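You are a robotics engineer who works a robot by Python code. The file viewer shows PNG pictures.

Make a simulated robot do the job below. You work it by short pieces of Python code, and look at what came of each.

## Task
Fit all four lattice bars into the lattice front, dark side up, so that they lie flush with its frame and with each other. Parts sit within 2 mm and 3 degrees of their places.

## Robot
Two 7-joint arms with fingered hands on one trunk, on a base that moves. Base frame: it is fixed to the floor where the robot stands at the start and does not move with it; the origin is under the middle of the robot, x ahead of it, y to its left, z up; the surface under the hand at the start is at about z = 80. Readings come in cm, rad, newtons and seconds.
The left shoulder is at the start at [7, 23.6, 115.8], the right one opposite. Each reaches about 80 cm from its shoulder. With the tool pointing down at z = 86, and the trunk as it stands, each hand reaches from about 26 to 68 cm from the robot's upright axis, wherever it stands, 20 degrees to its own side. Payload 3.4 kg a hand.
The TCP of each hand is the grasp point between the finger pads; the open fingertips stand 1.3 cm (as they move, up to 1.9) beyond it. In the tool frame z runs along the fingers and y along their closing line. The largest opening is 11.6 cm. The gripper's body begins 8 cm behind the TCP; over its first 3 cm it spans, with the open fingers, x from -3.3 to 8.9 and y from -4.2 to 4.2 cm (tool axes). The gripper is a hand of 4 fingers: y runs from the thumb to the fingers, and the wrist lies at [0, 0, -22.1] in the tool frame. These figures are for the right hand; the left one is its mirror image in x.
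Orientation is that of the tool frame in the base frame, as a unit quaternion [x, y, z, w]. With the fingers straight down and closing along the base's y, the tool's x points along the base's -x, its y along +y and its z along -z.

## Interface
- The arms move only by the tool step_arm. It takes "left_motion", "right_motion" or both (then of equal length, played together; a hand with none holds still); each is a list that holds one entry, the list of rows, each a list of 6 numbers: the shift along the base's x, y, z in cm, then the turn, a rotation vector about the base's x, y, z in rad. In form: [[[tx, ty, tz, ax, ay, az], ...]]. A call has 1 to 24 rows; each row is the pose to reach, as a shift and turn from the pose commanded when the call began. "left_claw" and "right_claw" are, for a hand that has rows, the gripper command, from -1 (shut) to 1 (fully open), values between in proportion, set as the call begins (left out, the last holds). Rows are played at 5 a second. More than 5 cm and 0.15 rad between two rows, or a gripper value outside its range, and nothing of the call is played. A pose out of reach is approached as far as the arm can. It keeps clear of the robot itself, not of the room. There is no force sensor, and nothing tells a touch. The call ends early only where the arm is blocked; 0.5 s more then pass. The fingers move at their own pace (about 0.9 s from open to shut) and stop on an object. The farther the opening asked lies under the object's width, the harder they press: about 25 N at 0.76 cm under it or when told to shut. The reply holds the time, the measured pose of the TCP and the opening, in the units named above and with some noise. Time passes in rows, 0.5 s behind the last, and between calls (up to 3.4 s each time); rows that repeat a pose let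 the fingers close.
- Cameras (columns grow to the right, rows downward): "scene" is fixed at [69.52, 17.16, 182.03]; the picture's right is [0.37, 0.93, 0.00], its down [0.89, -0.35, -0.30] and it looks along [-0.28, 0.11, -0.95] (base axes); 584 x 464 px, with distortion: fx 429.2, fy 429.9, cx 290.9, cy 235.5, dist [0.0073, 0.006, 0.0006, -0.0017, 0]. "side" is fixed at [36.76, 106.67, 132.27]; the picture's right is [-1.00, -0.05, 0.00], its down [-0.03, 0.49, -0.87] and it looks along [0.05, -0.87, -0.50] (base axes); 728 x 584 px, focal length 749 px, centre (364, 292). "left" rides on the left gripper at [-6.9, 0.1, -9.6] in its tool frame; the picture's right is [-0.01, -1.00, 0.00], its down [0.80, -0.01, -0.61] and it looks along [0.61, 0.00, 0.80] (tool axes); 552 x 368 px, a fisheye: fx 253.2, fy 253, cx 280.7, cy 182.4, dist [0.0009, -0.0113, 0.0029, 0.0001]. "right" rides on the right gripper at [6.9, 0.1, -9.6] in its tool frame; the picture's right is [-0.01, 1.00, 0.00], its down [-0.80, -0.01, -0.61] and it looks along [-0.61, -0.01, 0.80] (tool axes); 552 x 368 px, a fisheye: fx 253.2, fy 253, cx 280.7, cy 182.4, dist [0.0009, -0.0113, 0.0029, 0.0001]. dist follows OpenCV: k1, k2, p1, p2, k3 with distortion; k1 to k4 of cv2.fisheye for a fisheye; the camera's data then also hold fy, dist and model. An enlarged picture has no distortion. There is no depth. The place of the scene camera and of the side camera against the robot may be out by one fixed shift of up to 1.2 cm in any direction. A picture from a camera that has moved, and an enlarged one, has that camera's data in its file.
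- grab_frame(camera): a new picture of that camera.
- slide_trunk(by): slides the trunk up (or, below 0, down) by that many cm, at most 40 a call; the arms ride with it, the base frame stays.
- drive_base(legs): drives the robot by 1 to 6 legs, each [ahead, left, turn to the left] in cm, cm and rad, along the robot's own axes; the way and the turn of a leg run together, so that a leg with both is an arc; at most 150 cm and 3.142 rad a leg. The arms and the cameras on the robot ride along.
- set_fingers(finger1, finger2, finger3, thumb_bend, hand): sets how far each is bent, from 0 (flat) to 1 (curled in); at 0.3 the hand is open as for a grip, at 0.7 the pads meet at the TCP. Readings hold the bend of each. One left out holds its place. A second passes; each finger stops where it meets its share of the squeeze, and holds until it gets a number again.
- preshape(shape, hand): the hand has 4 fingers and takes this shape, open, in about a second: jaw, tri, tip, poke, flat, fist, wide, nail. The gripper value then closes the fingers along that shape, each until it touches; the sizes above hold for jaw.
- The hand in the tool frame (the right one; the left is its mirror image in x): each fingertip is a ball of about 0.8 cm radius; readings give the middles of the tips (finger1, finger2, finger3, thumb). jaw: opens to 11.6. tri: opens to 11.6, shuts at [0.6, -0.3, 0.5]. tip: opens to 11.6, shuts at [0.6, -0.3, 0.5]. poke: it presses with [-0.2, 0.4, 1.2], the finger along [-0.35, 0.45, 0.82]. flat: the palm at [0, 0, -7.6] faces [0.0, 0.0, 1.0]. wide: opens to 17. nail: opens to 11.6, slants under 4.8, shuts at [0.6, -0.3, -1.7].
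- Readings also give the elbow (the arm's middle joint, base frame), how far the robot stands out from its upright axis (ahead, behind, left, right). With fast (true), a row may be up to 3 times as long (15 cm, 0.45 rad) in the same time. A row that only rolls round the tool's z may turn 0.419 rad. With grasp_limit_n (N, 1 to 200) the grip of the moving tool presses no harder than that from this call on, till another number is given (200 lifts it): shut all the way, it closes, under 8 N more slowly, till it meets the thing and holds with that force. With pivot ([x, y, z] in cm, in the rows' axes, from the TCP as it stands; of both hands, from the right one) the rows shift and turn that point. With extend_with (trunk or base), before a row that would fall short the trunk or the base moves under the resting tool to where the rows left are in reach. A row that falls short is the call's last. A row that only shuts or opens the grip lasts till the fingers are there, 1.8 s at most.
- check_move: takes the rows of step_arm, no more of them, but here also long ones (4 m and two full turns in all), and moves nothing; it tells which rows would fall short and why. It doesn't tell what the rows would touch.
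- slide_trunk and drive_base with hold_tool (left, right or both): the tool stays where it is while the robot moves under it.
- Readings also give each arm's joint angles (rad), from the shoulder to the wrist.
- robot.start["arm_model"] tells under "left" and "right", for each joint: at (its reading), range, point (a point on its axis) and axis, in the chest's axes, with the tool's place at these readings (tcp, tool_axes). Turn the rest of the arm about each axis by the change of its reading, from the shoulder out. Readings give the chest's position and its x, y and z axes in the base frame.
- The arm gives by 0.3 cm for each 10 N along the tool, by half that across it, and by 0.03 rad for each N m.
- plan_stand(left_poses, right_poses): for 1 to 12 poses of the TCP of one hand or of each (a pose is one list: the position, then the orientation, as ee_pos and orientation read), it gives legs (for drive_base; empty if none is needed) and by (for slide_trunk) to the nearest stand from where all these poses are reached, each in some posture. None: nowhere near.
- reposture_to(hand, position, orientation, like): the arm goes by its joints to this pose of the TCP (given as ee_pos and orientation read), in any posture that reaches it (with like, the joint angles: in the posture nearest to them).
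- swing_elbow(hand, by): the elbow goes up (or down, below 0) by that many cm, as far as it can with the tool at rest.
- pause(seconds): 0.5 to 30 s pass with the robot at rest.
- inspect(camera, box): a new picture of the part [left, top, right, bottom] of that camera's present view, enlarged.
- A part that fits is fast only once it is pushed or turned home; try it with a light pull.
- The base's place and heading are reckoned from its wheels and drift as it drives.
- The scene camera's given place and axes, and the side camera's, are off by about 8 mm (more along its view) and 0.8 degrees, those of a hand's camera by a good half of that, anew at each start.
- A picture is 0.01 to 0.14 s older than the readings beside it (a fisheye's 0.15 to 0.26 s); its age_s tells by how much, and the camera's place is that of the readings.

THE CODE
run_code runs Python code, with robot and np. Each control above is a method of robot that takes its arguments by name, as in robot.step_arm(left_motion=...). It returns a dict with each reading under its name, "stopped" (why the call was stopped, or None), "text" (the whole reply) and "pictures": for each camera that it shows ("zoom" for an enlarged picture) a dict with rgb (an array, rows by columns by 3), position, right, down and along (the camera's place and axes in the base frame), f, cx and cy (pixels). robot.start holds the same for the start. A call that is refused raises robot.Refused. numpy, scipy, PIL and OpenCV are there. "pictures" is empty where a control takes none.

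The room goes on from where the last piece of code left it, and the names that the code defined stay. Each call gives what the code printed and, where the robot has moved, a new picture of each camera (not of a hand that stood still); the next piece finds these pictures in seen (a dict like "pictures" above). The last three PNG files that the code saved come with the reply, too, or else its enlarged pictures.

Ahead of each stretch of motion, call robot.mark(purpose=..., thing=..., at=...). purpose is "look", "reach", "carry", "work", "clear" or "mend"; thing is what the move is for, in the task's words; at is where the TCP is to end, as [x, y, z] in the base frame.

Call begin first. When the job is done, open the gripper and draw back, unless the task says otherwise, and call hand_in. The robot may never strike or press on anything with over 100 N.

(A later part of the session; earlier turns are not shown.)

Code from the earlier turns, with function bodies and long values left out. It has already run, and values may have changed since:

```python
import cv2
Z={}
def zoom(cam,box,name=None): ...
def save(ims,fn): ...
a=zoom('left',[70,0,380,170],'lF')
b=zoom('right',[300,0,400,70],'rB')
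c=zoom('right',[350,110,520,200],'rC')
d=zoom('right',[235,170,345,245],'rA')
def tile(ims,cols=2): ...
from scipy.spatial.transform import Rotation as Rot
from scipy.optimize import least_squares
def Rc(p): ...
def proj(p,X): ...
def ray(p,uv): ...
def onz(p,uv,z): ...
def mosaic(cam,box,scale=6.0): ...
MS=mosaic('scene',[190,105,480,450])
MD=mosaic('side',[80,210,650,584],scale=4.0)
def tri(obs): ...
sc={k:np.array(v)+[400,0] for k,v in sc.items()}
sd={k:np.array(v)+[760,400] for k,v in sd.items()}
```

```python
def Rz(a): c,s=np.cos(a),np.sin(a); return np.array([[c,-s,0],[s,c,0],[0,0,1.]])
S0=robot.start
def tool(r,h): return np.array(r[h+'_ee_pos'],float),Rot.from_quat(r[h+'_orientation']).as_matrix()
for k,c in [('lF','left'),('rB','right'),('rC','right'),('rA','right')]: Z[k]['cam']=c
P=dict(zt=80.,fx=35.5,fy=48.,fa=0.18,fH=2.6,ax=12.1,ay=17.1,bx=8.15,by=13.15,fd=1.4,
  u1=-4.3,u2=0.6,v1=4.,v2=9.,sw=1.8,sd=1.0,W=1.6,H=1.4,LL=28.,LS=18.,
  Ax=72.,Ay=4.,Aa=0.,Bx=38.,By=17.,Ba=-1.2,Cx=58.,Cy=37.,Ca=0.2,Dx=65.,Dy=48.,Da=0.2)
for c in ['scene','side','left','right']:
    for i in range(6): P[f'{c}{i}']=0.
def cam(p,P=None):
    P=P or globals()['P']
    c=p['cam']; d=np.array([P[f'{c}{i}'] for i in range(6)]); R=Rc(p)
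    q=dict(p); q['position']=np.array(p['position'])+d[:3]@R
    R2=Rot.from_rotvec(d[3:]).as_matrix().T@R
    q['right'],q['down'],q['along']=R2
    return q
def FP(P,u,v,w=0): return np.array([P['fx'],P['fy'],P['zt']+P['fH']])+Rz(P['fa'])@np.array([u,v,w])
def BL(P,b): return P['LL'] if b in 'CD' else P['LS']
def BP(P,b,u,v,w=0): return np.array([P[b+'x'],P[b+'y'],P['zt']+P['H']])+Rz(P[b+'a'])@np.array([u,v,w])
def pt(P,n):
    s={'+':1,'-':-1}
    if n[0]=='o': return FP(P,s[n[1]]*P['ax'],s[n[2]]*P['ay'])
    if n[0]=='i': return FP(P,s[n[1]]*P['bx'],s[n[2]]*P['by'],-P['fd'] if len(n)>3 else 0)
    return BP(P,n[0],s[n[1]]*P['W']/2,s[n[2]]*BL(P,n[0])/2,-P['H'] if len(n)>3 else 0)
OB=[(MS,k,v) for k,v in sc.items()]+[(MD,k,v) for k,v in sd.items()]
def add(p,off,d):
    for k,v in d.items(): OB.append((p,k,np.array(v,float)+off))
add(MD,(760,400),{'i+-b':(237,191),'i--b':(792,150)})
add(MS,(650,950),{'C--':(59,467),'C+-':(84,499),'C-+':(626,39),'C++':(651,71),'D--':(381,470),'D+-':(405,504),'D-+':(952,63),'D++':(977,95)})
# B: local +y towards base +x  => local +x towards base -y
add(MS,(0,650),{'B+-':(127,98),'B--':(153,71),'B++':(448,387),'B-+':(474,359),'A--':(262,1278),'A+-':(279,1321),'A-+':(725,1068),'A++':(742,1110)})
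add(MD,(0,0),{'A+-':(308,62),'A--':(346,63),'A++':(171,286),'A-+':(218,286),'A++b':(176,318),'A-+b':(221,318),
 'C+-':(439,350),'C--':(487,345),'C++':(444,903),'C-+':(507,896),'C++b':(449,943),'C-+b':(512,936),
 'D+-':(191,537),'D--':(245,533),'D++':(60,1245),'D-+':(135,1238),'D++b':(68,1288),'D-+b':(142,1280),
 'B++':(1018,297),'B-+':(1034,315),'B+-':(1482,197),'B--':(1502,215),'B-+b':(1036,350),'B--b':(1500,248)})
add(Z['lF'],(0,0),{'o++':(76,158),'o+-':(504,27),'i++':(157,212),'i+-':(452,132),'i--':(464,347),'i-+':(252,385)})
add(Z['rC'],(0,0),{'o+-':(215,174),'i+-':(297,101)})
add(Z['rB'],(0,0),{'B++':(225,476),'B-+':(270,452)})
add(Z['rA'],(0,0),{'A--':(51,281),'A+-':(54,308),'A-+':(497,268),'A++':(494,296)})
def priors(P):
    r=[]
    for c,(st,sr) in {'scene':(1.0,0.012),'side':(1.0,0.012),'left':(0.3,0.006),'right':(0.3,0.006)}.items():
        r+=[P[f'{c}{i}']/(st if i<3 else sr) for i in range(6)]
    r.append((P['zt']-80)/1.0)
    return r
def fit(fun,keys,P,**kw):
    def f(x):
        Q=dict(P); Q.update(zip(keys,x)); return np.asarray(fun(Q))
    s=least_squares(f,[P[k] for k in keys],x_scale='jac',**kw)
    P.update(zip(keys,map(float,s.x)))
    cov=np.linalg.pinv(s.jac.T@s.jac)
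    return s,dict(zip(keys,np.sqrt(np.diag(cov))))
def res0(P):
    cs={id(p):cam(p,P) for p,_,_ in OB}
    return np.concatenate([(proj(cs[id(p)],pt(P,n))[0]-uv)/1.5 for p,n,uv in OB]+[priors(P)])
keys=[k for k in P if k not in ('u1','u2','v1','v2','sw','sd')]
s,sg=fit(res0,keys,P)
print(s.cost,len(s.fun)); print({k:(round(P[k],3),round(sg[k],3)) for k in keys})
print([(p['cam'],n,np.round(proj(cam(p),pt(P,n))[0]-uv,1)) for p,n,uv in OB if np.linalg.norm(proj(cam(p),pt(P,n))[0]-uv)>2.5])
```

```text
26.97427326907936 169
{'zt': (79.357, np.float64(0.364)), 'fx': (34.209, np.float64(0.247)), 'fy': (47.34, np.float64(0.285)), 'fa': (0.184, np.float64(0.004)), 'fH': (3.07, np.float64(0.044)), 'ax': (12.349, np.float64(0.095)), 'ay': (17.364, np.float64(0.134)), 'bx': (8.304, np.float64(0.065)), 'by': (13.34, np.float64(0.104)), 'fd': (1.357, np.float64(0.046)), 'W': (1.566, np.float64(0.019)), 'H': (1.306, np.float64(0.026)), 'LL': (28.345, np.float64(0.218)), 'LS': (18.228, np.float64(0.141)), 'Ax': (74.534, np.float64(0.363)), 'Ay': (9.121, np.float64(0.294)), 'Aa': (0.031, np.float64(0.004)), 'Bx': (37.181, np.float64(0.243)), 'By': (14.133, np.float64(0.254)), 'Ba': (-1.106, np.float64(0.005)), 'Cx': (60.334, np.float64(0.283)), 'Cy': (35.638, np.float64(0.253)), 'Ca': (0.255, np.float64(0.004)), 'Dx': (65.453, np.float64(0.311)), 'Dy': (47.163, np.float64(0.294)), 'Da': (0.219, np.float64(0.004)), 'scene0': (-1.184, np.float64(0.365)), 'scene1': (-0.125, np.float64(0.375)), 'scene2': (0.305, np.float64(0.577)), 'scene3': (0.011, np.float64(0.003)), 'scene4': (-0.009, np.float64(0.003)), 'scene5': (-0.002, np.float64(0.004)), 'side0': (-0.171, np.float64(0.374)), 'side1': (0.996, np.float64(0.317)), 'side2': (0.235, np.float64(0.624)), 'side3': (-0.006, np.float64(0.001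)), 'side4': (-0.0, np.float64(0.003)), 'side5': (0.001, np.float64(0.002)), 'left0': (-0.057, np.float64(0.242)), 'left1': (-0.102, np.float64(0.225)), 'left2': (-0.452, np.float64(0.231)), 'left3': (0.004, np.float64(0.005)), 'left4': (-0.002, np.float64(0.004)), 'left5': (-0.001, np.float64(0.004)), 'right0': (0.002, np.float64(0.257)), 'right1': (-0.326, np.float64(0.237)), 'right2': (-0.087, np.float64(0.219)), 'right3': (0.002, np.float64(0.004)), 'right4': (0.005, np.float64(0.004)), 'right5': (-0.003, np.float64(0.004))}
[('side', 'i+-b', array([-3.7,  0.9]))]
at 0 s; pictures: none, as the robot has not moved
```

```python
def tofr(X): return (np.atleast_2d(X)-FP(P,0,0))@Rz(P['fa'])
zf=P['zt']+P['fH']
for pts in [[(549,325),(580,307),(561,339),(592,321)],[(650,268),(681,250),(661,282),(692,264)],[(790,650),(822,629),(801,664),(833,644)],[(893,587),(924,567),(904,601),(936,581)],
  [(262,587),(283,617),(278,577),(299,609)],[(330,688),(351,719),(346,678),(367,710)],[(799,273),(822,303),(816,264),(838,294)],[(872,366),(895,396),(889,356),(911,386)]]:
    print(tofr(onz(cam(MS),np.array(pts)+[400,0],zf))[:,:2].tolist().__repr__()[:0], tofr(onz(cam(MS),np.array(pts)+[400,0],zf))[:,:2].ravel())
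def tob(b,X): return (np.atleast_2d(X)-BP(P,b,0,0))@Rz(P[b+'a'])
zb=P['zt']+P['H']
print('C',tob('C',onz(cam(MS),np.array([(259,316),(284,347),(292,291),(317,321)])+[650,950],zb)).ravel())
print('D',tob('D',onz(cam(MS),np.array([(475,402),(500,435),(509,378),(535,411),(583,325),(608,358),(617,301),(642,333)])+[650,950],zb)).ravel())
print('B',tob('B',onz(cam(MD),np.array([(1220,254),(1238,273),(1263,244),(1282,262)]),zb)).ravel())
print('Bb',tob('B',onz(cam(MD),np.array([(1369,277),(1412,267)]),P['zt'])).ravel())
print('Ab',tob('A',onz(cam(Z['rA']),np.array([(236,256),(279,254),(363,251),(405,250)]),P['zt'])).ravel())
print('Cb',tob('C',onz(cam(Z['rC']),np.array([(66,302),(90,298)]),P['zt'])).ravel())
def draw(p,pts3,col=(255,0,0),r=None,img=None):
    im=p['rgb'].copy() if img is None else img
    q=cam(p)
    for X in pts3:
        u=proj(q,X)[0]; rr=2 if r is None else q['f']*r/((X-q['position'])@q['along'])
        cv2.circle(im,(int(u[0]*16),int(u[1]*16)),int(rr*16),col,1,cv2.LINE_AA,4)
    return im
def tips(r,h):
    t,R=tool(r,h); return [t+R@np.array(x) for x in r[h+'_fingertips']]
def zm(c,box):
    p=zoom(c,box); p['cam']=c; return p
zs=[zm('side',[430,140,551,237]),zm('side',[265,20,386,117]),zm('scene',[280,105,377,182]),zm('scene',[155,225,252,302])]
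save(tile([draw(p,tips(S0,'left')+tips(S0,'right'),r=0.8) for p in zs]),'tips.png')
```

```text
[-9.17  2.73 -9.18  4.35 -8.34  2.79 -8.35  4.41]
 [-9.13  7.98 -9.14  9.63 -8.32  8.   -8.33  9.64]
 [8.45 2.74 8.39 4.41 9.19 2.77 9.17 4.4 ]
 [8.44 8.   8.4  9.63 9.18 8.01 9.17 9.67]
 [ -5.43 -14.2   -3.84 -14.17  -5.46 -13.39  -3.79 -13.42]
 [ -0.18 -14.21   1.41 -14.21  -0.2  -13.42   1.43 -13.44]
 [-5.51 13.3  -3.81 13.28 -5.48 14.18 -3.8  14.12]
 [-0.24 13.31  1.42 13.3  -0.24 14.21  1.4  14.16]
C [-0.75 -4.49  0.    0.76 -4.44  0.   -0.75 -2.86  0.    0.73 -2.79  0.  ]
D [-0.8  -9.69  0.    0.72 -9.65  0.   -0.79 -8.05  0.    0.76 -7.99  0.   -0.8  -4.44  0.    0.74 -4.42  0.   -0.79 -2.77  0.    0.72 -2.73  0.  ]
B [ 0.7   1.47  0.   -0.81  1.48  0.    0.76 -0.24  0.   -0.71 -0.28  0.  ]
Bb [-0.83 -3.7  -1.31 -0.8  -5.46 -1.31]
Ab [-0.66 -1.5  -1.31 -0.71  0.29 -1.31 -0.75  3.77 -1.31 -0.74  5.51 -1.31]
Cb [-0.79 -9.92 -1.31 -0.66 -7.74 -1.31]
at 0 s; pictures: tips.png
```

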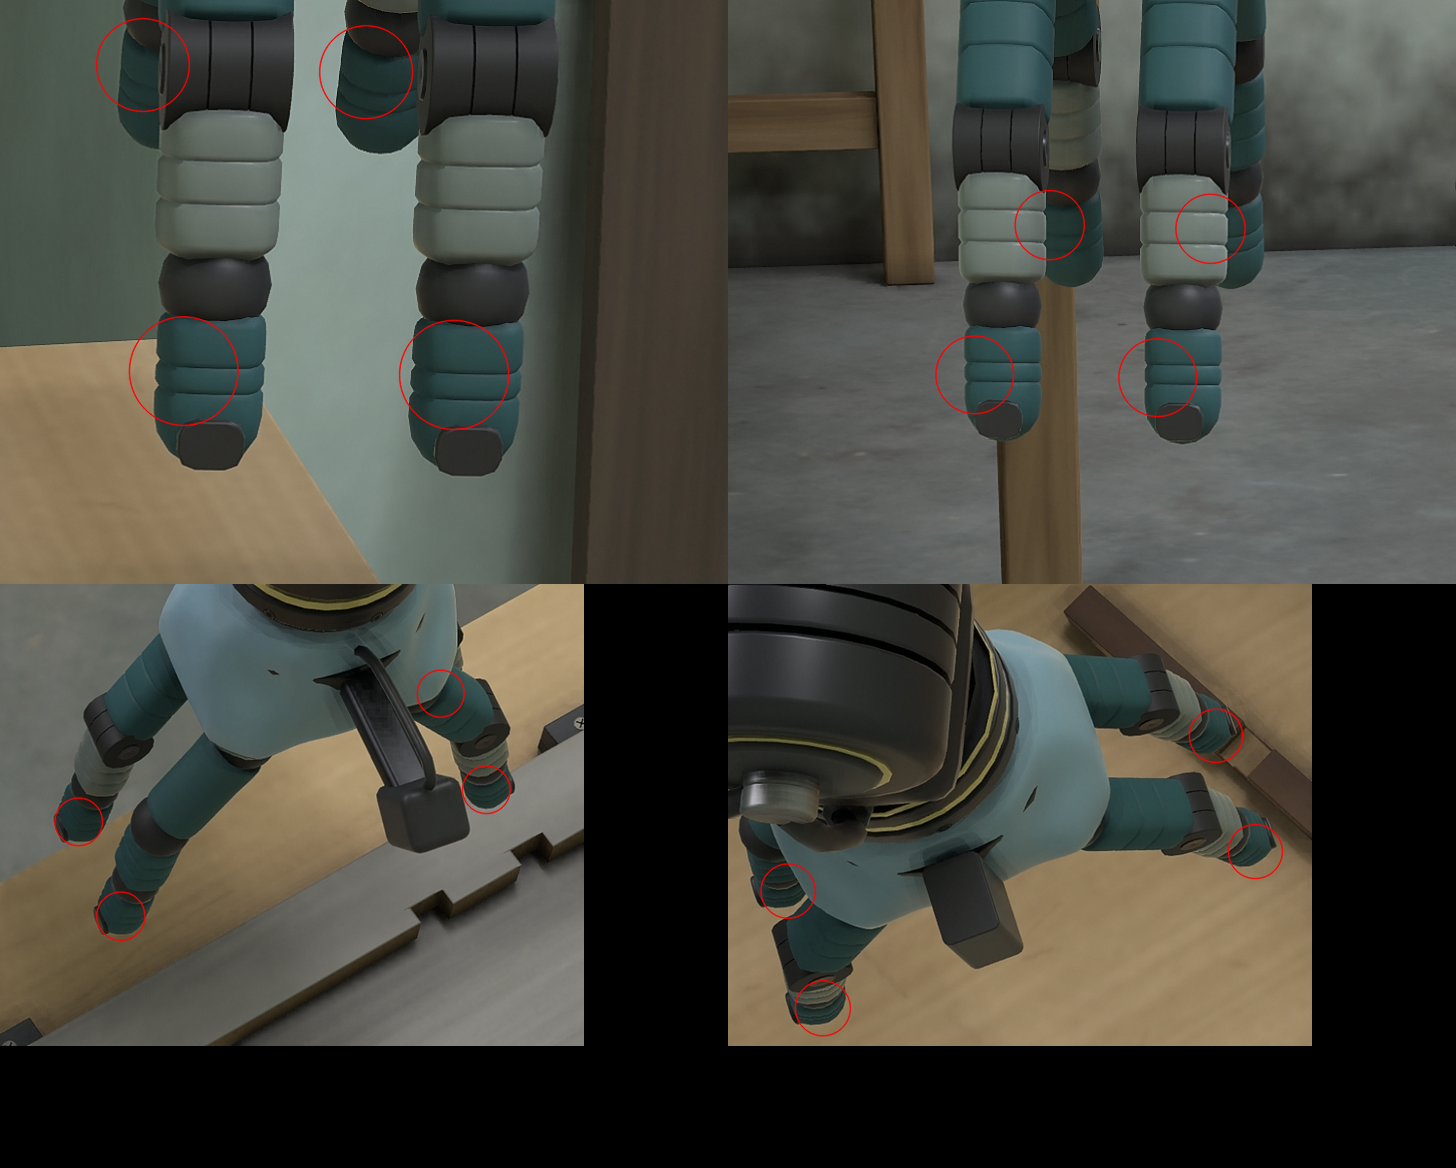

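```python
sp=dict(S0['pictures']['scene'],cam='scene'); dp=dict(S0['pictures']['side'],cam='side'); lp=dict(S0['pictures']['left'],cam='left')
print('table edge scene',onz(cam(sp),[(195,203),(365,108),(480,43),(106,266),(203,463),(282,461),(583,252)],P['zt']))
print('table side',onz(cam(dp),[(108,214),(475,196),(725,583),(0,490)],P['zt']))
a=zm('left',[300,110,552,362]); b=zm('scene',[90,90,290,250]); c=zm('side',[500,60,728,584])
save(tile([a['rgb'],b['rgb'],c['rgb']]),'room.png')
def quat(psi): return Rot.from_matrix(Rz(psi)@np.diag([-1.,1,-1])).as_quat().tolist()
P.update(u1=-4.64,u2=0.6,v1=3.57,v2=8.82,sw=1.65,sd=0.86)
zg=80.9
poses=[[P['Dx'],P['Dy'],zg]+quat(P['Da']-np.pi/2),[P['Cx'],P['Cy'],zg]+quat(P['Ca']-np.pi/2),[P['Bx'],P['By'],zg]+quat(P['Ba']+np.pi/2),[P['Ax'],P['Ay'],zg]+quat(P['Aa']-np.pi/2),
 list(FP(P,P['u1'],0))+quat(P['fa']+np.pi/2),list(FP(P,0.6,P['v2']))+quat(P['fa'])]
poses=[[float(x) for x in p] for p in poses]
print(np.array(poses))
print(robot.plan_stand(left_poses=poses)['text'])
print(robot.plan_stand(left_poses=[poses[i] for i in (0,1,2,4,5)])['text'])
```

```text
table edge scene [[ 20.44   7.65  79.36]
 [ 10.6   60.03  79.36]
 [  2.91 100.24  79.36]
 [ 28.38 -17.62  79.36]
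 [ 78.32  -8.53  79.36]
 [ 84.11   7.32  79.36]
 [ 67.86  92.81  79.36]]
table side [[ 86.23  -6.89  79.36]
 [ 23.65 -17.81  79.36]
 [  9.26  63.86  79.36]
 [ 74.26  56.59  79.36]]
[[65.45 47.16 80.9   0.63  0.78  0.    0.  ]
 [60.33 35.64 80.9   0.61  0.79  0.    0.  ]
 [37.18 14.13 80.9  -0.23  0.97  0.    0.  ]
 [74.53  9.12 80.9   0.7   0.72  0.    0.  ]
 [29.65 46.49 82.43  0.77 -0.64  0.    0.  ]
 [33.19 56.12 82.43 -0.09  1.    0.    0.  ]]
legs: [[7.5, 15.0, 0.0], [0.0, 0.0, -1.047]]
by: 10.0
legs: [[7.5, 15.0, 0.0], [0.0, 0.0, -0.524]]
by: 10.0
at 0 s; pictures: scene, side, room.png
```

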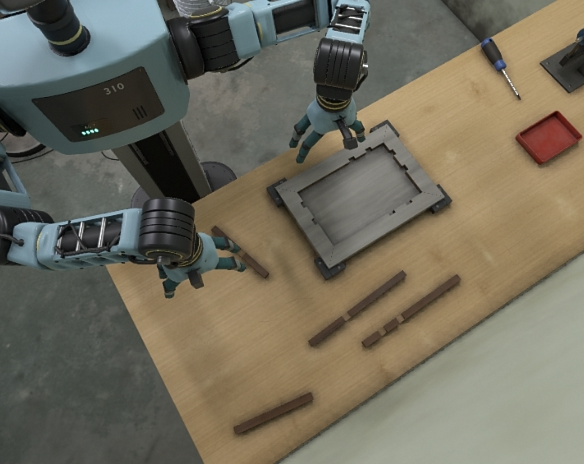

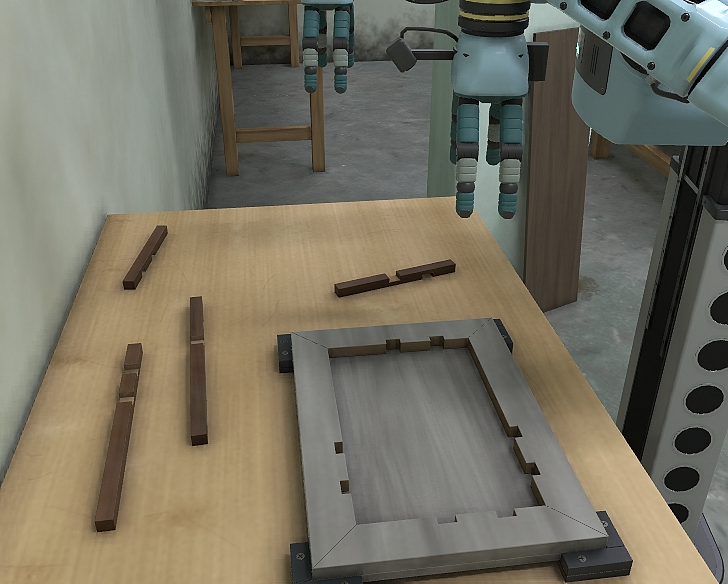

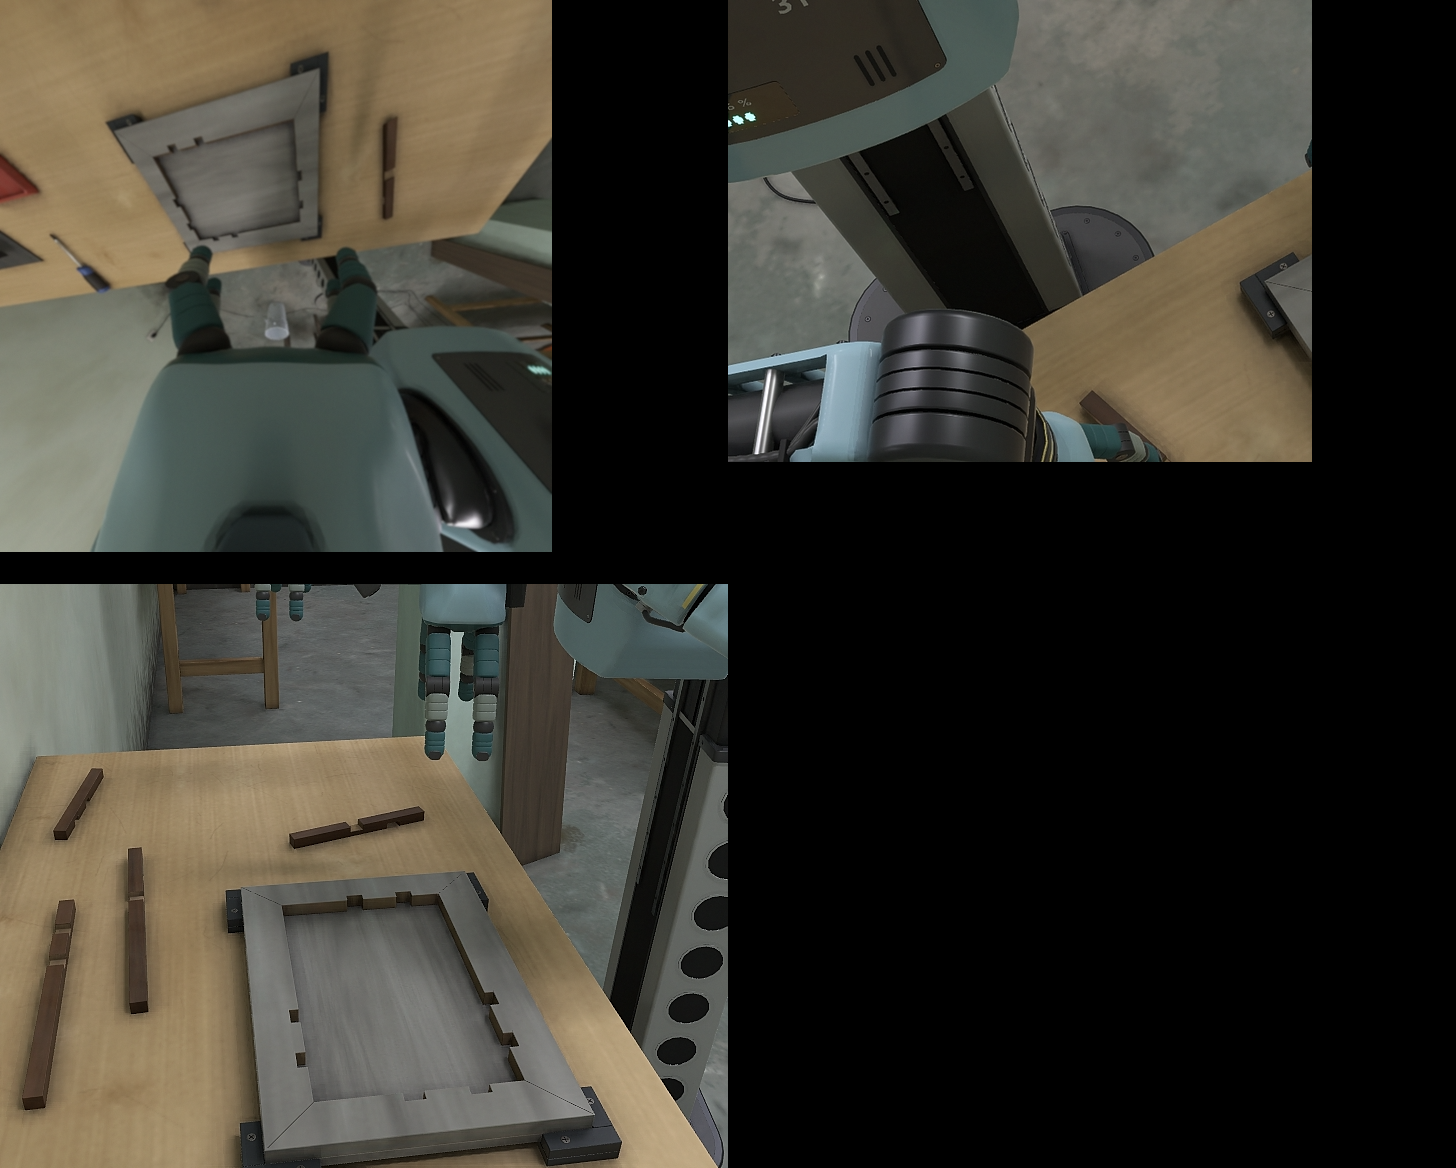

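```python
def vline(p,uvs):
    q=cam(p); d=ray(q,uvs); n=np.cross(d[0],d[1]); n/=np.linalg.norm(n); return n,n@q['position']
# vertical lines: intersect with plane z=80
def vl(o1,o2,z=80):
    n1,c1=vline(*o1);n2,c2=vline(*o2)
    return np.linalg.solve(np.array([n1[:2],n2[:2]]),[c1-n1[2]*z,c2-n2[2]*z])
print(vl((b,[(62,175),(177,310)]),(dp,[(652,170),(622,430)])), vl((b,[(247,95),(352,295)]),(dp,[(703,200),(658,470)])))
print('base disc',onz(cam(b),[(425,255),(340,207),(122,335),(150,282)],25),onz(cam(b),[(425,255),(340,207),(122,335),(150,282)],10))
AM=S0['arm_model']
def fk(q,h='left'):
    m=AM[h]; R=np.eye(3); t=np.zeros(3); pts=[]
    for i in range(7):
        p=np.array(m['point'][i]); a=np.array(m['axis'][i]); a=a/np.linalg.norm(a)
        pts.append(R@p+t)
        Ri=Rot.from_rotvec(a*(q[i]-m['at'][i])).as_matrix()
        t=t+R@(p-Ri@p); R=R@Ri
    return R@np.array(m['tcp'])+t,R@np.array(m['tool_axes']).T,np.array(pts)
rng=np.array(AM['left']['range'])
def ik(pos,psi,stand,q0,h='left',w=0.02):
    x,y,th,z=stand; Rb=Rz(th); pl=Rb.T@(np.array(pos)-[x,y,z]); Rl=Rb.T@Rz(psi)@np.diag([-1.,1,-1])
    mid=rng.mean(1); hw=(rng[:,1]-rng[:,0])/2
    def f(q):
        t,R,_=fk(q,h); return np.r_[t-pl,20*Rot.from_matrix(R@Rl.T).as_rotvec(),w*((q-mid)/hw)**3*3,w*(q-q0)]
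    s=least_squares(f,np.clip(q0,rng[:,0]+1e-3,rng[:,1]-1e-3),bounds=(rng[:,0],rng[:,1]))
    t,R,pts=fk(s.x,h)
    return s.x,np.linalg.norm(s.fun[:6]),Rb@pts[3]+[x,y,z]
q0=np.array(AM['left']['at'])
t,R,pts=fk(q0); print(pts)
fa=P['fa']
seq=[('D',[P['Dx'],P['Dy'],zg],P['Da']-np.pi/2),('Dp',FP(P,P['u1'],0),fa-1.5*np.pi),('B',[P['Bx'],P['By'],zg],P['Ba']+np.pi/2-np.pi),('Bp',FP(P,.6,P['v2']),fa-np.pi),
 ('C',[P['Cx'],P['Cy'],zg],P['Ca']-np.pi/2),('Cp',FP(P,P['u2'],0),fa-1.5*np.pi),('A',[P['Ax'],P['Ay'],zg],P['Aa']-1.5*np.pi),('Ap',FP(P,.6,P['v1']),fa-np.pi)]
for stand in [(8,5,-0.5,115.7),(8,8,-0.45,118),(6,10,-0.6,118)]:
    print(stand); q=q0
    for n,pos,psi in seq:
        q,e,el=ik(pos,psi,stand,np.r_[q[:6],0]); q2,e2,el2=ik(np.array(pos)+[0,0,10],psi,stand,q); print(n,round(psi,2),q,round(e,2),el,'|',q2,round(e2,2))
```

```text
[-4.11 -9.58] [-5.32  9.4 ]
base disc [[ -9.38  21.81  25.  ]
 [-20.8   13.09  25.  ]
 [-13.2  -20.54  25.  ]
 [-19.45 -14.91  25.  ]] [[-16.87  22.35  10.  ]
 [-29.38  12.79  10.  ]
 [-21.06 -24.05  10.  ]
 [-27.9  -17.88  10.  ]]
[[ 6.75 16.7   0.05]
 [ 6.75 23.39  0.07]
 [ 5.44 31.45 -0.82]
 [ 4.84 50.78 -1.52]
 [13.44 48.45  3.3 ]
 [29.01 38.2  12.15]
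 [29.03 38.21  6.65]]
(8, 5, -0.5, 115.7)
D -1.35 [-0.55  1.18  0.57  1.33  1.25 -1.47  0.28] 0.0 [ 35.22  46.28 106.87] | [-0.59  1.2   0.86  1.43  1.23 -1.76  0.29] 0.0
Dp -4.53 [-1.15 -0.01  1.19  2.41  0.94 -1.75 -3.  ] 4.54 [  4.75  36.18 103.62] | [-1.15  0.04  1.61  2.5   1.31 -2.01 -3.  ] 3.62
B -2.68 [ 0.75  1.3  -1.4   2.51  1.03 -1.43  0.63] 3.08 [ 43.75  41.28 108.74] | [ 1.28  1.28 -1.44  2.51  1.59 -1.64  0.63] 5.82
Bp -2.96 [-0.13  2.26 -1.82  1.98  0.79  0.44 -0.22] 0.0 [ 37.11  41.7  131.13] | [-0.53  2.49 -1.81  2.06  0.96  0.84 -0.31] 0.0
C -1.32 [ 0.38  1.83 -0.99  1.83  1.68 -0.94  0.81] 0.0 [ 37.85  46.17 120.73] | [ 0.64  1.98 -0.98  1.93  1.79 -1.19  0.76] 0.0
Cp -4.53 [ 0.04  2.41 -1.72  2.29  0.42  0.14 -1.42] 0.0 [ 33.83  40.68 134.27] | [-1.15  2.57 -1.61  2.3   1.42  1.29 -2.17] 2.49
A -4.68 [-1.15  2.57  0.33  1.3  -0.76  0.76  0.69] 2.44 [ 51.65  23.87 122.91] | [-1.12  2.48  0.62  1.18 -0.94  1.16  0.73] 0.0
Ap -2.96 [-0.04  2.36 -1.75  2.17  0.7   0.27 -0.13] 0.0 [ 35.51  40.79 133.27] | [-1.15  2.57 -1.62  2.24  1.4   1.23 -0.54] 0.44
(8, 8, -0.45, 118)
D -1.35 [-0.36  1.32  0.16  1.35  1.38 -1.32  0.41] 0.0 [ 36.19  49.91 111.13] | [-0.49  1.29  0.6   1.48  1.31 -1.64  0.42] 0.0
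Dp -4.53 [ 0.13  2.35 -1.81  2.45 -0.33 -0.12 -0.77] 0.0 [ 30.96  46.72 135.02] | [-1.03  2.57 -1.57  2.51  1.51  1.12 -2.43] 2.62
B -2.68 [ 0.8   1.15 -1.52  2.51  0.86 -1.45  0.75] 0.22 [ 43.59  43.24 108.61] | [ 1.28  1.09 -1.54  2.51  1.42 -1.6   0.77] 3.47
Bp -2.96 [-0.03  2.27 -1.72  2.09  0.65  0.24 -0.1 ] 0.0 [ 34.17  46.61 133.51] | [-0.64  2.57 -1.64  2.2   1.1   0.78 -0.39] 0.0
C -1.32 [ 0.5   1.62 -1.01  1.81  1.49 -1.07  0.93] 0.0 [ 37.89  50.01 117.84] | [ 0.54  1.8  -0.84  1.93  1.66 -1.24  0.9 ] 0.0
Cp -4.53 [-0.    2.34 -1.56  2.36  0.23 -0.03 -1.16] 0.0 [ 33.71  45.64 134.98] | [ 0.65  2.57 -1.57  2.37  1.85 -0.81 -2.84] 4.21
A -4.68 [-1.15  2.57  0.41  1.41 -0.92  0.64  0.84] 5.97 [ 50.64  28.85 125.32] | [-1.15  2.57  0.63  1.22 -0.94  1.03  0.79] 1.95
Ap -2.96 [ 0.08  2.32 -1.68  2.26 -0.03  0.06  0.59] 0.0 [ 32.32  46.51 134.67] | [-0.79  2.57 -1.57  2.29  1.29  0.91 -0.55] 2.7
(6, 10, -0.6, 118)
D -1.35 [-0.58  1.08  0.61  1.36  1.17 -1.47  0.35] 0.0 [ 35.28  48.46 107.17] | [-0.63  1.11  0.91  1.49  1.18 -1.75  0.37] 0.0
Dp -4.53 [-1.15 -0.16  1.1   2.46  0.85 -1.67 -3.  ] 3.5 [  3.61  37.94 105.68] | [-1.15 -0.07  1.53  2.51  1.28 -1.96 -3.  ] 3.06
B -2.68 [ 0.28  1.21 -0.99  2.51  0.83 -1.5   0.7 ] 0.69 [ 42.73  43.28 107.21] | [ 1.21  1.24 -1.47  2.51  1.44 -1.59  0.77] 4.0
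Bp -2.96 [-0.12  2.21 -1.86  2.07  1.1   0.39 -0.47] 0.0 [ 38.81  44.48 132.17] | [-0.54  2.46 -1.81  2.18  1.1   0.78 -0.41] 0.0
C -1.32 [ 0.35  1.8  -1.03  1.82  1.65 -0.88  0.92] 0.0 [ 40.14  47.91 122.3 ] | [ 0.62  1.98 -1.04  1.95  1.77 -1.11  0.87] 0.0
Cp -4.53 [ 0.18  2.35 -1.82  2.35  0.26 -0.01 -1.22] 0.0 [ 33.69  45.29 134.95] | [-1.01  2.57 -1.57  2.42 -1.67 -1.09  0.96] 2.12
A -4.68 [-1.15  2.57  0.24  1.3  -0.68  0.66  0.71] 3.95 [ 51.36  24.65 125.08] | [-1.15  2.55  0.46  1.07 -0.76  1.09  0.69] 0.0
Ap -2.96 [-0.4   2.26 -1.6   2.24  1.51  0.42 -0.74] 0.0 [ 42.47  41.11 132.19] | [-1.08  2.57 -1.57  2.36  1.46  1.1  -0.55] 0.14
at 0 s; pictures: none, as the robot has not moved
```

```python
import time
print('bin',onz(cam(lp),[(283,240),(283,290)],0),onz(cam(lp),[(283,290)],30))
def ik2(pos,stand,h,q0):
    # tool down, yaw free
    x,y,th,z=stand; Rb=Rz(th); pl=Rb.T@(np.array(pos)-[x,y,z])
    mid=rng.mean(1)[:6]; hw=((rng[:,1]-rng[:,0])/2)[:6]
    def f(q):
        t,R,_=fk(np.r_[q,0],h); return np.r_[t-pl,20*R[:2,2],20*(R[2,2]+1),0.05*((q-mid)/hw)**5*3,0.02*(q-q0)]
    s=least_squares(f,np.clip(q0,rng[:6,0]+1e-3,rng[:6,1]-1e-3),bounds=(rng[:6,0],rng[:6,1]),max_nfev=40)
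    t,R,pts=fk(np.r_[s.x,0],h); Rw=Rb@R; psi0=np.arctan2(-Rw[1,0],-Rw[0,0])
    return s.x,np.linalg.norm(s.fun[:6]),Rb@pts[3]+[x,y,z],psi0,np.min(np.minimum(s.x-rng[:6,0],rng[:6,1]-s.x))
qn=np.array([0.,0.8,0.8,1.9,1.0,-1.5]); 
for h,stands in [('right',[(4,36,0.5,115.7),(4,36,0.5,122),(5,40,0.45,120)]),('left',[(7.5,15,-0.524,125.7),(7.5,15,-0.75,122)])]:
  for stand in stands:
    print(h,stand)
    for n,pos,psi in seq:
        best=None
        for qs in [qn,np.array([1.0,0.2,-0.5,1.5,0.8,-1.6])]:
            o=ik2(pos,stand,h,qs)
            if best is None or o[1]-o[4]<best[1]-best[4]: best=o
        q,e,el,p0,m=best
        print('  ',n,q,round(e,2),'elbow',el,'psi0',round(p0,2),'margin',round(m,2))
```

```text
bin [[-101.69   36.23   -0.  ]
 [-175.95   35.19    0.  ]] [[-120.65   36.1    30.  ]]
right (4, 36, 0.5, 115.7)
   D [ 1.16  0.38 -1.2   0.93  1.15 -1.51] 0.0 elbow [ 46.66  23.38 106.2 ] psi0 -0.58 margin 0.5
   Dp [ 1.3   0.45 -1.75  2.2   1.2  -1.48] 0.0 elbow [ 47.58  22.15 108.38] psi0 0.72 margin 0.31
   B [ 1.21  2.01 -1.92  2.51  1.16 -1.08] 2.04 elbow [ 26.01  -8.68 117.92] psi0 -0.5 margin 0.0
   Bp [ 1.32  0.2  -1.69  1.77  1.3  -1.46] 0.0 elbow [ 45.83  28.68 108.62] psi0 0.52 margin 0.54
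   C [ 0.86  0.84 -0.99  1.59  1.12 -1.59] 0.0 elbow [ 44.55   9.58 103.79] psi0 -0.46 margin 0.42
   Cp [ 1.28  0.52 -1.68  2.09  1.23 -1.48] 0.0 elbow [ 47.76  20.11 108.24] psi0 0.53 margin 0.42
   A [ 0.79  0.88 -0.39  0.79  0.88 -1.58] 0.0 elbow [ 44.14   7.55 104.7 ] psi0 -1.45 margin 0.43
   Ap [ 1.35  0.38 -1.73  1.97  1.29 -1.43] 0.0 elbow [ 47.54  24.03 109.54] psi0 0.55 margin 0.54
right (4, 36, 0.5, 122)
   D [ 1.02  0.25 -0.99  0.72  0.91 -1.43] 0.0 elbow [ 44.4   25.97 109.07] psi0 -0.71 margin 0.58
   Dp [ 0.96  0.46 -1.65  2.08  0.93 -1.54] 0.01 elbow [ 44.42  19.95 107.1 ] psi0 0.58 margin 0.43
   B [ 0.29  1.82 -1.32  2.45  0.8  -0.79] 0.0 elbow [ 34.    -5.76 125.92] psi0 -0.06 margin 0.06
   Bp [ 0.96  0.19 -1.51  1.66  0.97 -1.56] 0.0 elbow [ 42.27  27.09 106.43] psi0 0.38 margin 0.44
   C [ 0.78  0.78 -1.03  1.47  1.05 -1.45] 0.0 elbow [ 43.73  10.57 108.01] psi0 -0.5 margin 0.55
   Cp [ 0.8   0.5  -1.4   1.98  0.87 -1.63] 0.01 elbow [ 42.69  18.01 104.64] psi0 0.33 margin 0.38
   A [ 0.82  0.74 -0.31  0.53  0.73 -1.42] 0.0 elbow [ 44.88  10.9  109.84] psi0 -1.57 margin 0.49
   Ap [ 1.09  0.38 -1.66  1.86  1.06 -1.46] 0.0 elbow [ 45.37  23.04 109.45] psi0 0.47 margin 0.55
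right (5, 40, 0.45, 120)
   D [ 1.    0.38 -1.05  0.97  0.99 -1.49] 0.0 elbow [ 45.51  24.46 107.01] psi0 -0.64 margin 0.52
   Dp [ 0.91  0.54 -1.61  2.24  0.9  -1.63] 0.01 elbow [ 44.19  19.7  104.62] psi0 0.57 margin 0.28
   B [ 0.36  1.96 -1.39  2.48  0.89 -0.71] 0.0 elbow [ 30.89  -3.29 127.25] psi0 -0.23 margin 0.03
   Bp [ 0.96  0.26 -1.51  1.83  0.98 -1.62] 0.01 elbow [ 43.46  27.42 104.6 ] psi0 0.42 margin 0.38
   C [ 0.8   0.87 -1.05  1.58  1.1  -1.47] 0.0 elbow [ 43.36  10.7  107.35] psi0 -0.51 margin 0.54
   Cp [ 0.97  0.59 -1.55  2.13  0.98 -1.57] 0.01 elbow [ 45.08  18.8  106.19] psi0 0.42 margin 0.38
   A [ 0.86  0.8  -0.44  0.55  0.85 -1.44] 0.0 elbow [ 44.77  12.01 108.91] psi0 -1.6 margin 0.52
   Ap [ 0.97  0.45 -1.54  2.02  0.98 -1.6 ] 0.01 elbow [ 44.72  22.38 105.37] psi0 0.43 margin 0.41
left (7.5, 15, -0.524, 125.7)
   D [ 0.02  1.39 -0.56  1.34  1.5  -1.01] 0.0 elbow [ 40.58  53.67 119.43] psi0 -1.94 margin 1.0
   Dp [-0.18  1.92 -1.56  2.41 -0.33 -0.51] 0.0 elbow [ 39.43  54.38 132.34] psi0 2.32 margin 0.1
   B [ 0.49  0.87 -1.35  2.2   0.66 -1.46] 0.0 elbow [ 43.24  43.47 108.71] psi0 2.88 margin 0.31
   Bp [ 0.02  2.   -1.76  2.12 -0.91 -0.18] 0.0 elbow [ 37.4   54.75 134.73] psi0 1.8 margin 0.39
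   C [ 0.23  1.38 -0.82  1.72  1.27 -1.03] 0.0 elbow [ 41.36  53.07 119.34] psi0 -2.42 margin 0.8
   Cp [-0.    1.98 -1.55  2.33  0.06 -0.36] 0.0 elbow [ 38.26  54.54 134.01] psi0 2.67 margin 0.18
   A [ 1.1   0.17 -0.92  0.2   0.93 -1.2 ] 0.72 elbow [ 48.08  21.33 115.05] psi0 -2.09 margin 0.17
   Ap [-0.02  2.   -1.61  2.26 -0.23 -0.26] 0.0 elbow [ 38.14  54.39 134.59] psi0 2.41 margin 0.25
left (7.5, 15, -0.75, 122)
   D [ 0.64  1.83 -1.59  1.51  1.98 -0.7 ] 0.0 elbow [ 44.97  49.18 125.53] psi0 -1.8 margin 0.73
   Dp [-0.28  1.94 -1.84  2.42 -0.95 -0.67] 0.0 elbow [ 47.38  46.02 129.36] psi0 1.68 margin 0.09
   B [ 0.45  1.18 -1.34  2.46  0.68 -1.39] 0.0 elbow [ 49.54  40.93 110.71] psi0 2.65 margin 0.05
   Bp [ 0.18  2.06 -2.24  2.1   1.56  0.4 ] 0.0 elbow [ 42.83  48.48 132.46] psi0 -2.0 margin 0.33
   C [ 0.39  1.85 -1.28  1.91  1.56 -0.67] 0.0 elbow [ 46.01  48.06 126.91] psi0 -2.44 margin 0.6
   Cp [ 0.09  2.11 -1.98  2.37 -0.85 -0.35] 0.0 elbow [ 43.72  47.14 133.71] psi0 1.78 margin 0.15
   A [ 0.75  0.74 -0.69  1.02  0.96 -1.46] 0.0 elbow [ 51.9   28.96 107.88] psi0 -2.37 margin 0.54
   Ap [ 0.11  2.09 -2.08  2.26 -1.18 -0.36] 0.01 elbow [ 43.46  47.54 133.39] psi0 1.49 margin 0.25
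at 0 s; pictures: none, as the robot has not moved
```

```python
P.update(nw=1.7,nd=0.65)
NOT={'D':[(-1,'v2',1),(-1,'v1',1)],'C':[(-1,'v2',-1),(-1,'v1',1)],'B':[(1,'u1',-1),(1,'u2',1)],'A':[(-1,'u2',-1),(-1,'u1',-1)]}
for b_ in 'ABCD': P.update({b_+'z':0.,b_+'r':0.,b_+'p':0.})
def bpose(P,b):
    return np.array([P[b+'x'],P[b+'y'],P['zt']+P['H']+P[b+'z']]),Rz(P[b+'a'])@Rot.from_rotvec([P[b+'p'],P[b+'r'],0]).as_matrix()
def bar_edges(P,b):
    # local edges with the two face normals
    W,H,L=P['W']/2,P['H'],BL(P,b)/2; E=[]
    def segs(side):
        cuts=sorted(s*P[k] for s,k,t in NOT[b] if t==side); a=-L; o=[]
        for c in cuts: o.append((a,c-P['nw']/2)); a=c+P['nw']/2
        return o+[(a,L)]
    for s in (-1,1):
        for y0,y1 in segs(1): E.append(((s*W,y0,0),(s*W,y1,0),(s,0,0),(0,0,1)))
        for y0,y1 in segs(-1): E.append(((s*W,y0,-H),(s*W,y1,-H),(s,0,0),(0,0,-1)))
        E.append(((-W,s*L,0),(W,s*L,0),(0,s,0),(0,0,1))); E.append(((-W,s*L,-H),(W,s*L,-H),(0,s,0),(0,0,-1)))
        for t in (-1,1): E.append(((t*W,s*L,0),(t*W,s*L,-H),(0,s,0),(t,0,0)))
    for s,k,t in NOT[b]:
        if t==1:
            for e in (-1,1): y=s*P[k]+e*P['nw']/2; E.append(((-W,y,0),(W,y,0),(0,-e,0),(0,0,1)))
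    return np.array(E,float)
def frame_edges(P):
    ax,ay,bx,by,sw,sd_,fd=[P[k] for k in ('ax','ay','bx','by','sw','sd','fd')]; E=[]; up=(0,0,1); h=sw/2
    for s in (-1,1):
        E.append(((s*ax,-ay,0),(s*ax,ay,0),(s,0,0),up)); E.append(((-ax,s*ay,0),(ax,s*ay,0),(0,s,0),up))
        for a,b in [(-by,P['v1']-h),(P['v1']+h,P['v2']-h),(P['v2']+h,by)]:
            E.append(((s*bx,a,0),(s*bx,b,0),(-s,0,0),up))
            E.append(((s*bx,a,-fd),(s*bx,b,-fd),(-s,0,0),(-s,0,0)))
        for a,b in [(-bx,P['u1']-h),(P['u1']+h,P['u2']-h),(P['u2']+h,bx)]:
            E.append(((a,s*by,0),(b,s*by,0),(0,-s,0),up))
            E.append(((a,s*by,-fd),(b,s*by,-fd),(0,-s,0),(0,-s,0)))
        for k in ('v1','v2'):
            c=P[k]; E.append(((s*(bx+sd_),c-h,0),(s*(bx+sd_),c+h,0),(-s,0,0),up))
            for e in (-1,1): E.append(((s*bx,c+e*h,0),(s*(bx+sd_),c+e*h,0),(0,-e,0),up))
        for k in ('u1','u2'):
            c=P[k]; E.append(((c-h,s*(by+sd_),0),(c+h,s*(by+sd_),0),(0,-s,0),up))
            for e in (-1,1): E.append(((c+e*h,s*by,0),(c+e*h,s*(by+sd_),0),(-e,0,0),up))
    return np.array(E,float)
def world_edges(P,o):
    if o=='F': E=frame_edges(P); t,R=FP(P,0,0),Rz(P['fa'])
    else: E=bar_edges(P,o); t,R=bpose(P,o)
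    E=E@R.T; E[:,:2]+=t; return E
def find_edges(p,o,P,rad=5,step=12,thr=3.0,sil=False,mask=None,E=None,q=None):
    q=q or cam(p,P); E=world_edges(P,o) if E is None else E
    if '_f' not in p: p['_f']=cv2.GaussianBlur(np.sqrt(p['rgb'].astype(np.float32))*16,(0,0),0.7)
    im=p['_f']; Hh,Ww=im.shape[:2]; out=[]
    for i,(a,b,n1,n2) in enumerate(E):
        v=q['position']-(a+b)/2; v/=np.linalg.norm(v); d1,d2=n1@v,n2@v
        if max(d1,d2)<0.03: continue
        if o!='F' and sil and min(d1,d2)>0: continue
        if min((a-q['position'])@q['along'],(b-q['position'])@q['along'])<1: continue
        # skip edges next to a face seen nearly edge-on
        dist=np.linalg.norm(q['position']-(a+b)/2)
        if 0<min(d1,d2) and min(d1,d2)*1.3*q['f']/dist<4: continue
        ua,ub=proj(q,[a,b]); L=np.linalg.norm(ub-ua)
        if L<9: continue
        n=max(1,min(400,int((L-6)/step))); tdir=(ub-ua)/L; nd=np.array([-tdir[1],tdir[0]])
        hw=min(step/2,(L-6)/2)
        for s in (3+(np.arange(n)+.5)*(L-6)/n):
            c=ua+tdir*s
            if not(rad+8<c[0]<Ww-rad-8 and rad+8<c[1]<Hh-rad-8): continue
            if mask is not None and not mask(c): continue
            oo=np.arange(-rad-1,rad+1.01,0.5); tt=np.linspace(-hw,hw,7)
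            g=(c+oo[:,None,None]*nd+tt[None,:,None]*tdir).astype(np.float32)
            pr=cv2.remap(im,g[...,0],g[...,1],cv2.INTER_LINEAR).mean(1)
            gr=np.linalg.norm(pr[2:]-pr[:-2],axis=1); k=int(np.argmax(gr))
            if gr[k]<thr or k in (0,len(gr)-1): continue
            dk=0.5*(gr[k-1]-gr[k+1])/(gr[k-1]-2*gr[k]+gr[k+1]-1e-9)
            out.append((i,*(c+nd*(oo[k+1]+0.5*dk))))
    return np.array(out).reshape(-1,3)
def edge_res(q,E,M):
    i=M[:,0].astype(int); ua=proj(q,E[:,0])[i]; ub=proj(q,E[:,1])[i]; d=ub-ua; d/=np.linalg.norm(d,axis=1,keepdims=True)
    e=M[:,1:]-ua; return e[:,1]*d[:,0]-e[:,0]*d[:,1]
def overlay(p,objs,Ms=(),P=None,sc_=1):
    P=P or globals()['P']; q=cam(p,P); im=p['rgb'].copy()
    for o in objs:
        for a,b,n1,n2 in world_edges(P,o):
            v=q['position']-a
            if max(n1@v,n2@v)<0: continue
            u=(proj(q,[a,b])*16).astype(int); cv2.line(im,tuple(map(int,u[0])),tuple(map(int,u[1])),(0,255,0) if o=='F' else (255,255,0),1,cv2.LINE_AA,4)
    for M in Ms:
        for _,x,y in M: cv2.circle(im,(int(round(x)),int(round(y))),1,(255,0,0),-1)
    return im
lz=[zm('left',bx_) for bx_ in ([80,0,230,145],[220,0,375,125])]
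rz=[Z['rB'],Z['rA'],Z['rC'],zm('right',[410,0,550,110])]
VS=[(MS,'FABCD',0.7),(MD,'FABCD',0.7)]+[(p,'F',0.7) for p in lz]+[(Z['rB'],'B',.7),(Z['rA'],'A',.7),(Z['rC'],'FCD',.7),(rz[3],'F',.7)]
def rob(r,c=1.5): return np.sign(r)*np.sqrt(c*c*np.log1p((r/c)**2))
keys=[k for k in P if k[1:] not in ('z','r','p') and k!='nd']
for rad in (5,3):
    MM=[(p,o,find_edges(p,o,P,rad=rad),s_) for p,os_,s_ in VS for o in os_]; MM=[m for m in MM if len(m[2])]
    def res1(P):
        E={o:world_edges(P,o) for o in 'FABCD'}
        return np.concatenate([rob(edge_res(cam(p,P),E[o],M)/s_) for p,o,M,s_ in MM]+[priors(P)])
    s,sg=fit(res1,keys,P)
print({k:round(P[k],3) for k in keys})
for p,o,M,s_ in MM:
    r=edge_res(cam(p),world_edges(P,o),M); print(p['cam'],o,len(M),round(np.median(np.abs(r)),2))
save(overlay(MS,'',[M for p,o,M,_ in MM if p is MS])[0:1600,400:1700],'o1.png')
save(overlay(MD,'',[M for p,o,M,_ in MM if p is MD])[:,:],'o2.png')
```

```text
{'zt': 79.546, 'fx': 34.201, 'fy': 47.337, 'fa': 0.186, 'fH': 3.06, 'ax': 12.342, 'ay': 17.374, 'bx': 8.333, 'by': 13.334, 'fd': 1.402, 'u1': -4.616, 'u2': 0.601, 'v1': 3.594, 'v2': 8.818, 'sw': 1.658, 'sd': 0.832, 'W': 1.575, 'H': 1.339, 'LL': 28.283, 'LS': 18.231, 'Ax': 74.459, 'Ay': 9.247, 'Aa': 0.029, 'Bx': 37.174, 'By': 14.231, 'Ba': -1.104, 'Cx': 60.239, 'Cy': 35.714, 'Ca': 0.255, 'Dx': 65.371, 'Dy': 47.234, 'Da': 0.219, 'scene0': -1.253, 'scene1': 0.356, 'scene2': 0.443, 'scene3': 0.016, 'scene4': -0.008, 'scene5': -0.003, 'side0': -0.193, 'side1': 0.876, 'side2': 0.258, 'side3': -0.006, 'side4': 0.0, 'side5': -0.0, 'left0': -0.126, 'left1': -0.125, 'left2': -0.475, 'left3': 0.004, 'left4': 0.001, 'left5': 0.001, 'right0': -0.035, 'right1': -0.369, 'right2': -0.125, 'right3': -0.0, 'right4': 0.009, 'right5': -0.0, 'nw': 1.706}
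scene F 411 0.51
scene A 77 0.31
scene B 63 0.28
scene C 62 0.04
scene D 68 0.23
side F 550 0.34
side A 70 0.11
side B 114 0.14
side C 104 0.29
side D 197 0.31
left F 118 0.29
left F 133 0.25
right B 108 0.85
right A 102 0.27
right F 49 0.12
right C 67 0.27
right D 57 0.25
right F 128 0.15
at 0 s; pictures: o1.png
```

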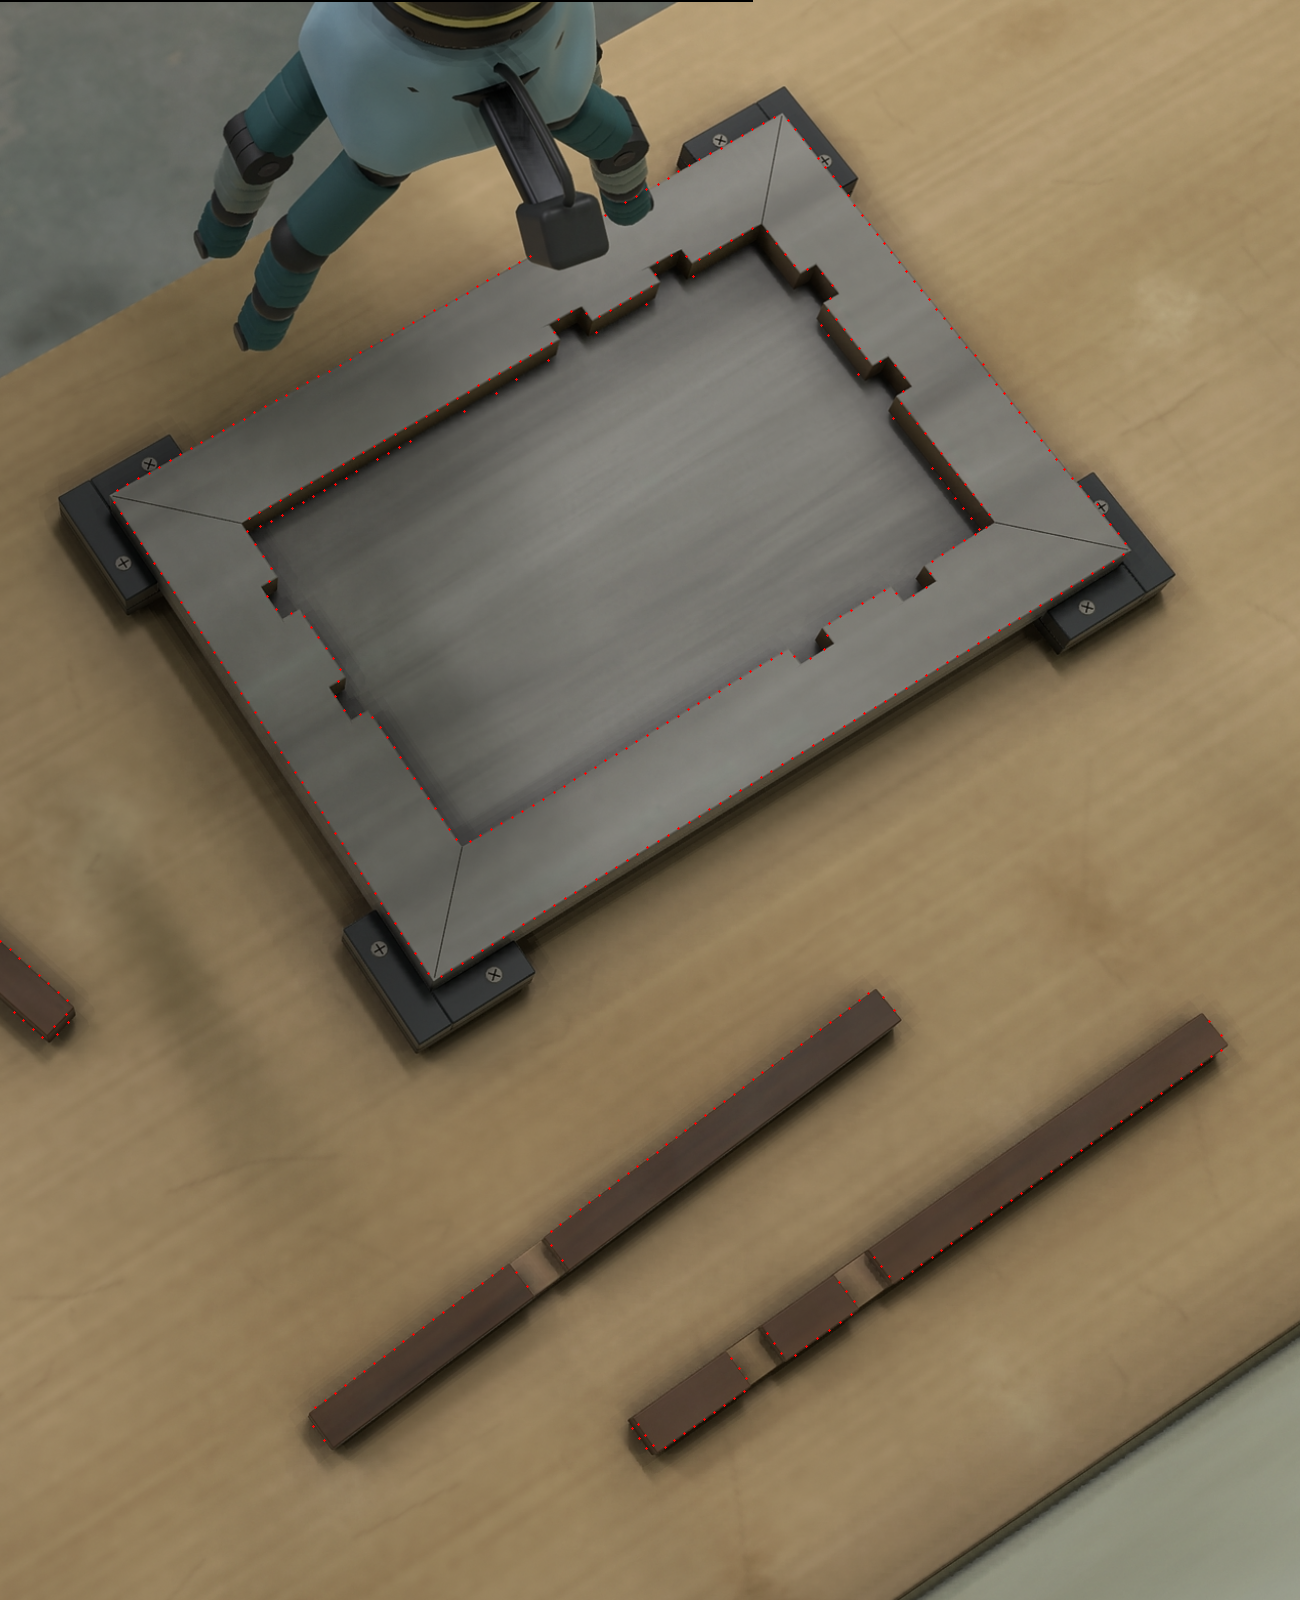

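```python
for i in range(3):
    r=robot.grab_frame(camera='right'); print(r['text']); print(r.keys()); p=r['pictures']['right']; print(p['position'],np.round(np.array([p['right'],p['down'],p['along']]),4).tolist())
print(robot.plan_stand(right_poses=poses)['text'])
print(robot.plan_stand(right_poses=poses+[[float(x) for x in FP(P,0.6,P['v2'],8)]+quat(P['fa'])])['text'])
```

```text
taken
dict_keys(['stopped', 'text', 'taken', 'pictures'])
[ 39.87   7.41 117.35] [[0.0104, 1.0, -0.002], [0.7953, -0.007, 0.6062], [0.6061, -0.0079, -0.7954]]
taken
dict_keys(['stopped', 'text', 'taken', 'pictures'])
[ 39.87   7.41 117.35] [[0.0104, 1.0, -0.002], [0.7953, -0.007, 0.6062], [0.6061, -0.0079, -0.7954]]
taken
dict_keys(['stopped', 'text', 'taken', 'pictures'])
[ 39.87   7.41 117.35] [[0.0104, 1.0, -0.002], [0.7953, -0.007, 0.6062], [0.6061, -0.0079, -0.7954]]
legs: [[15.0, 37.5, 0.0], [0.0, 0.0, 0.524]]
by: 10.0
legs: [[15.0, 37.5, 0.0], [0.0, 0.0, 0.524]]
by: 10.0
at 0 s; pictures: scene, side
```

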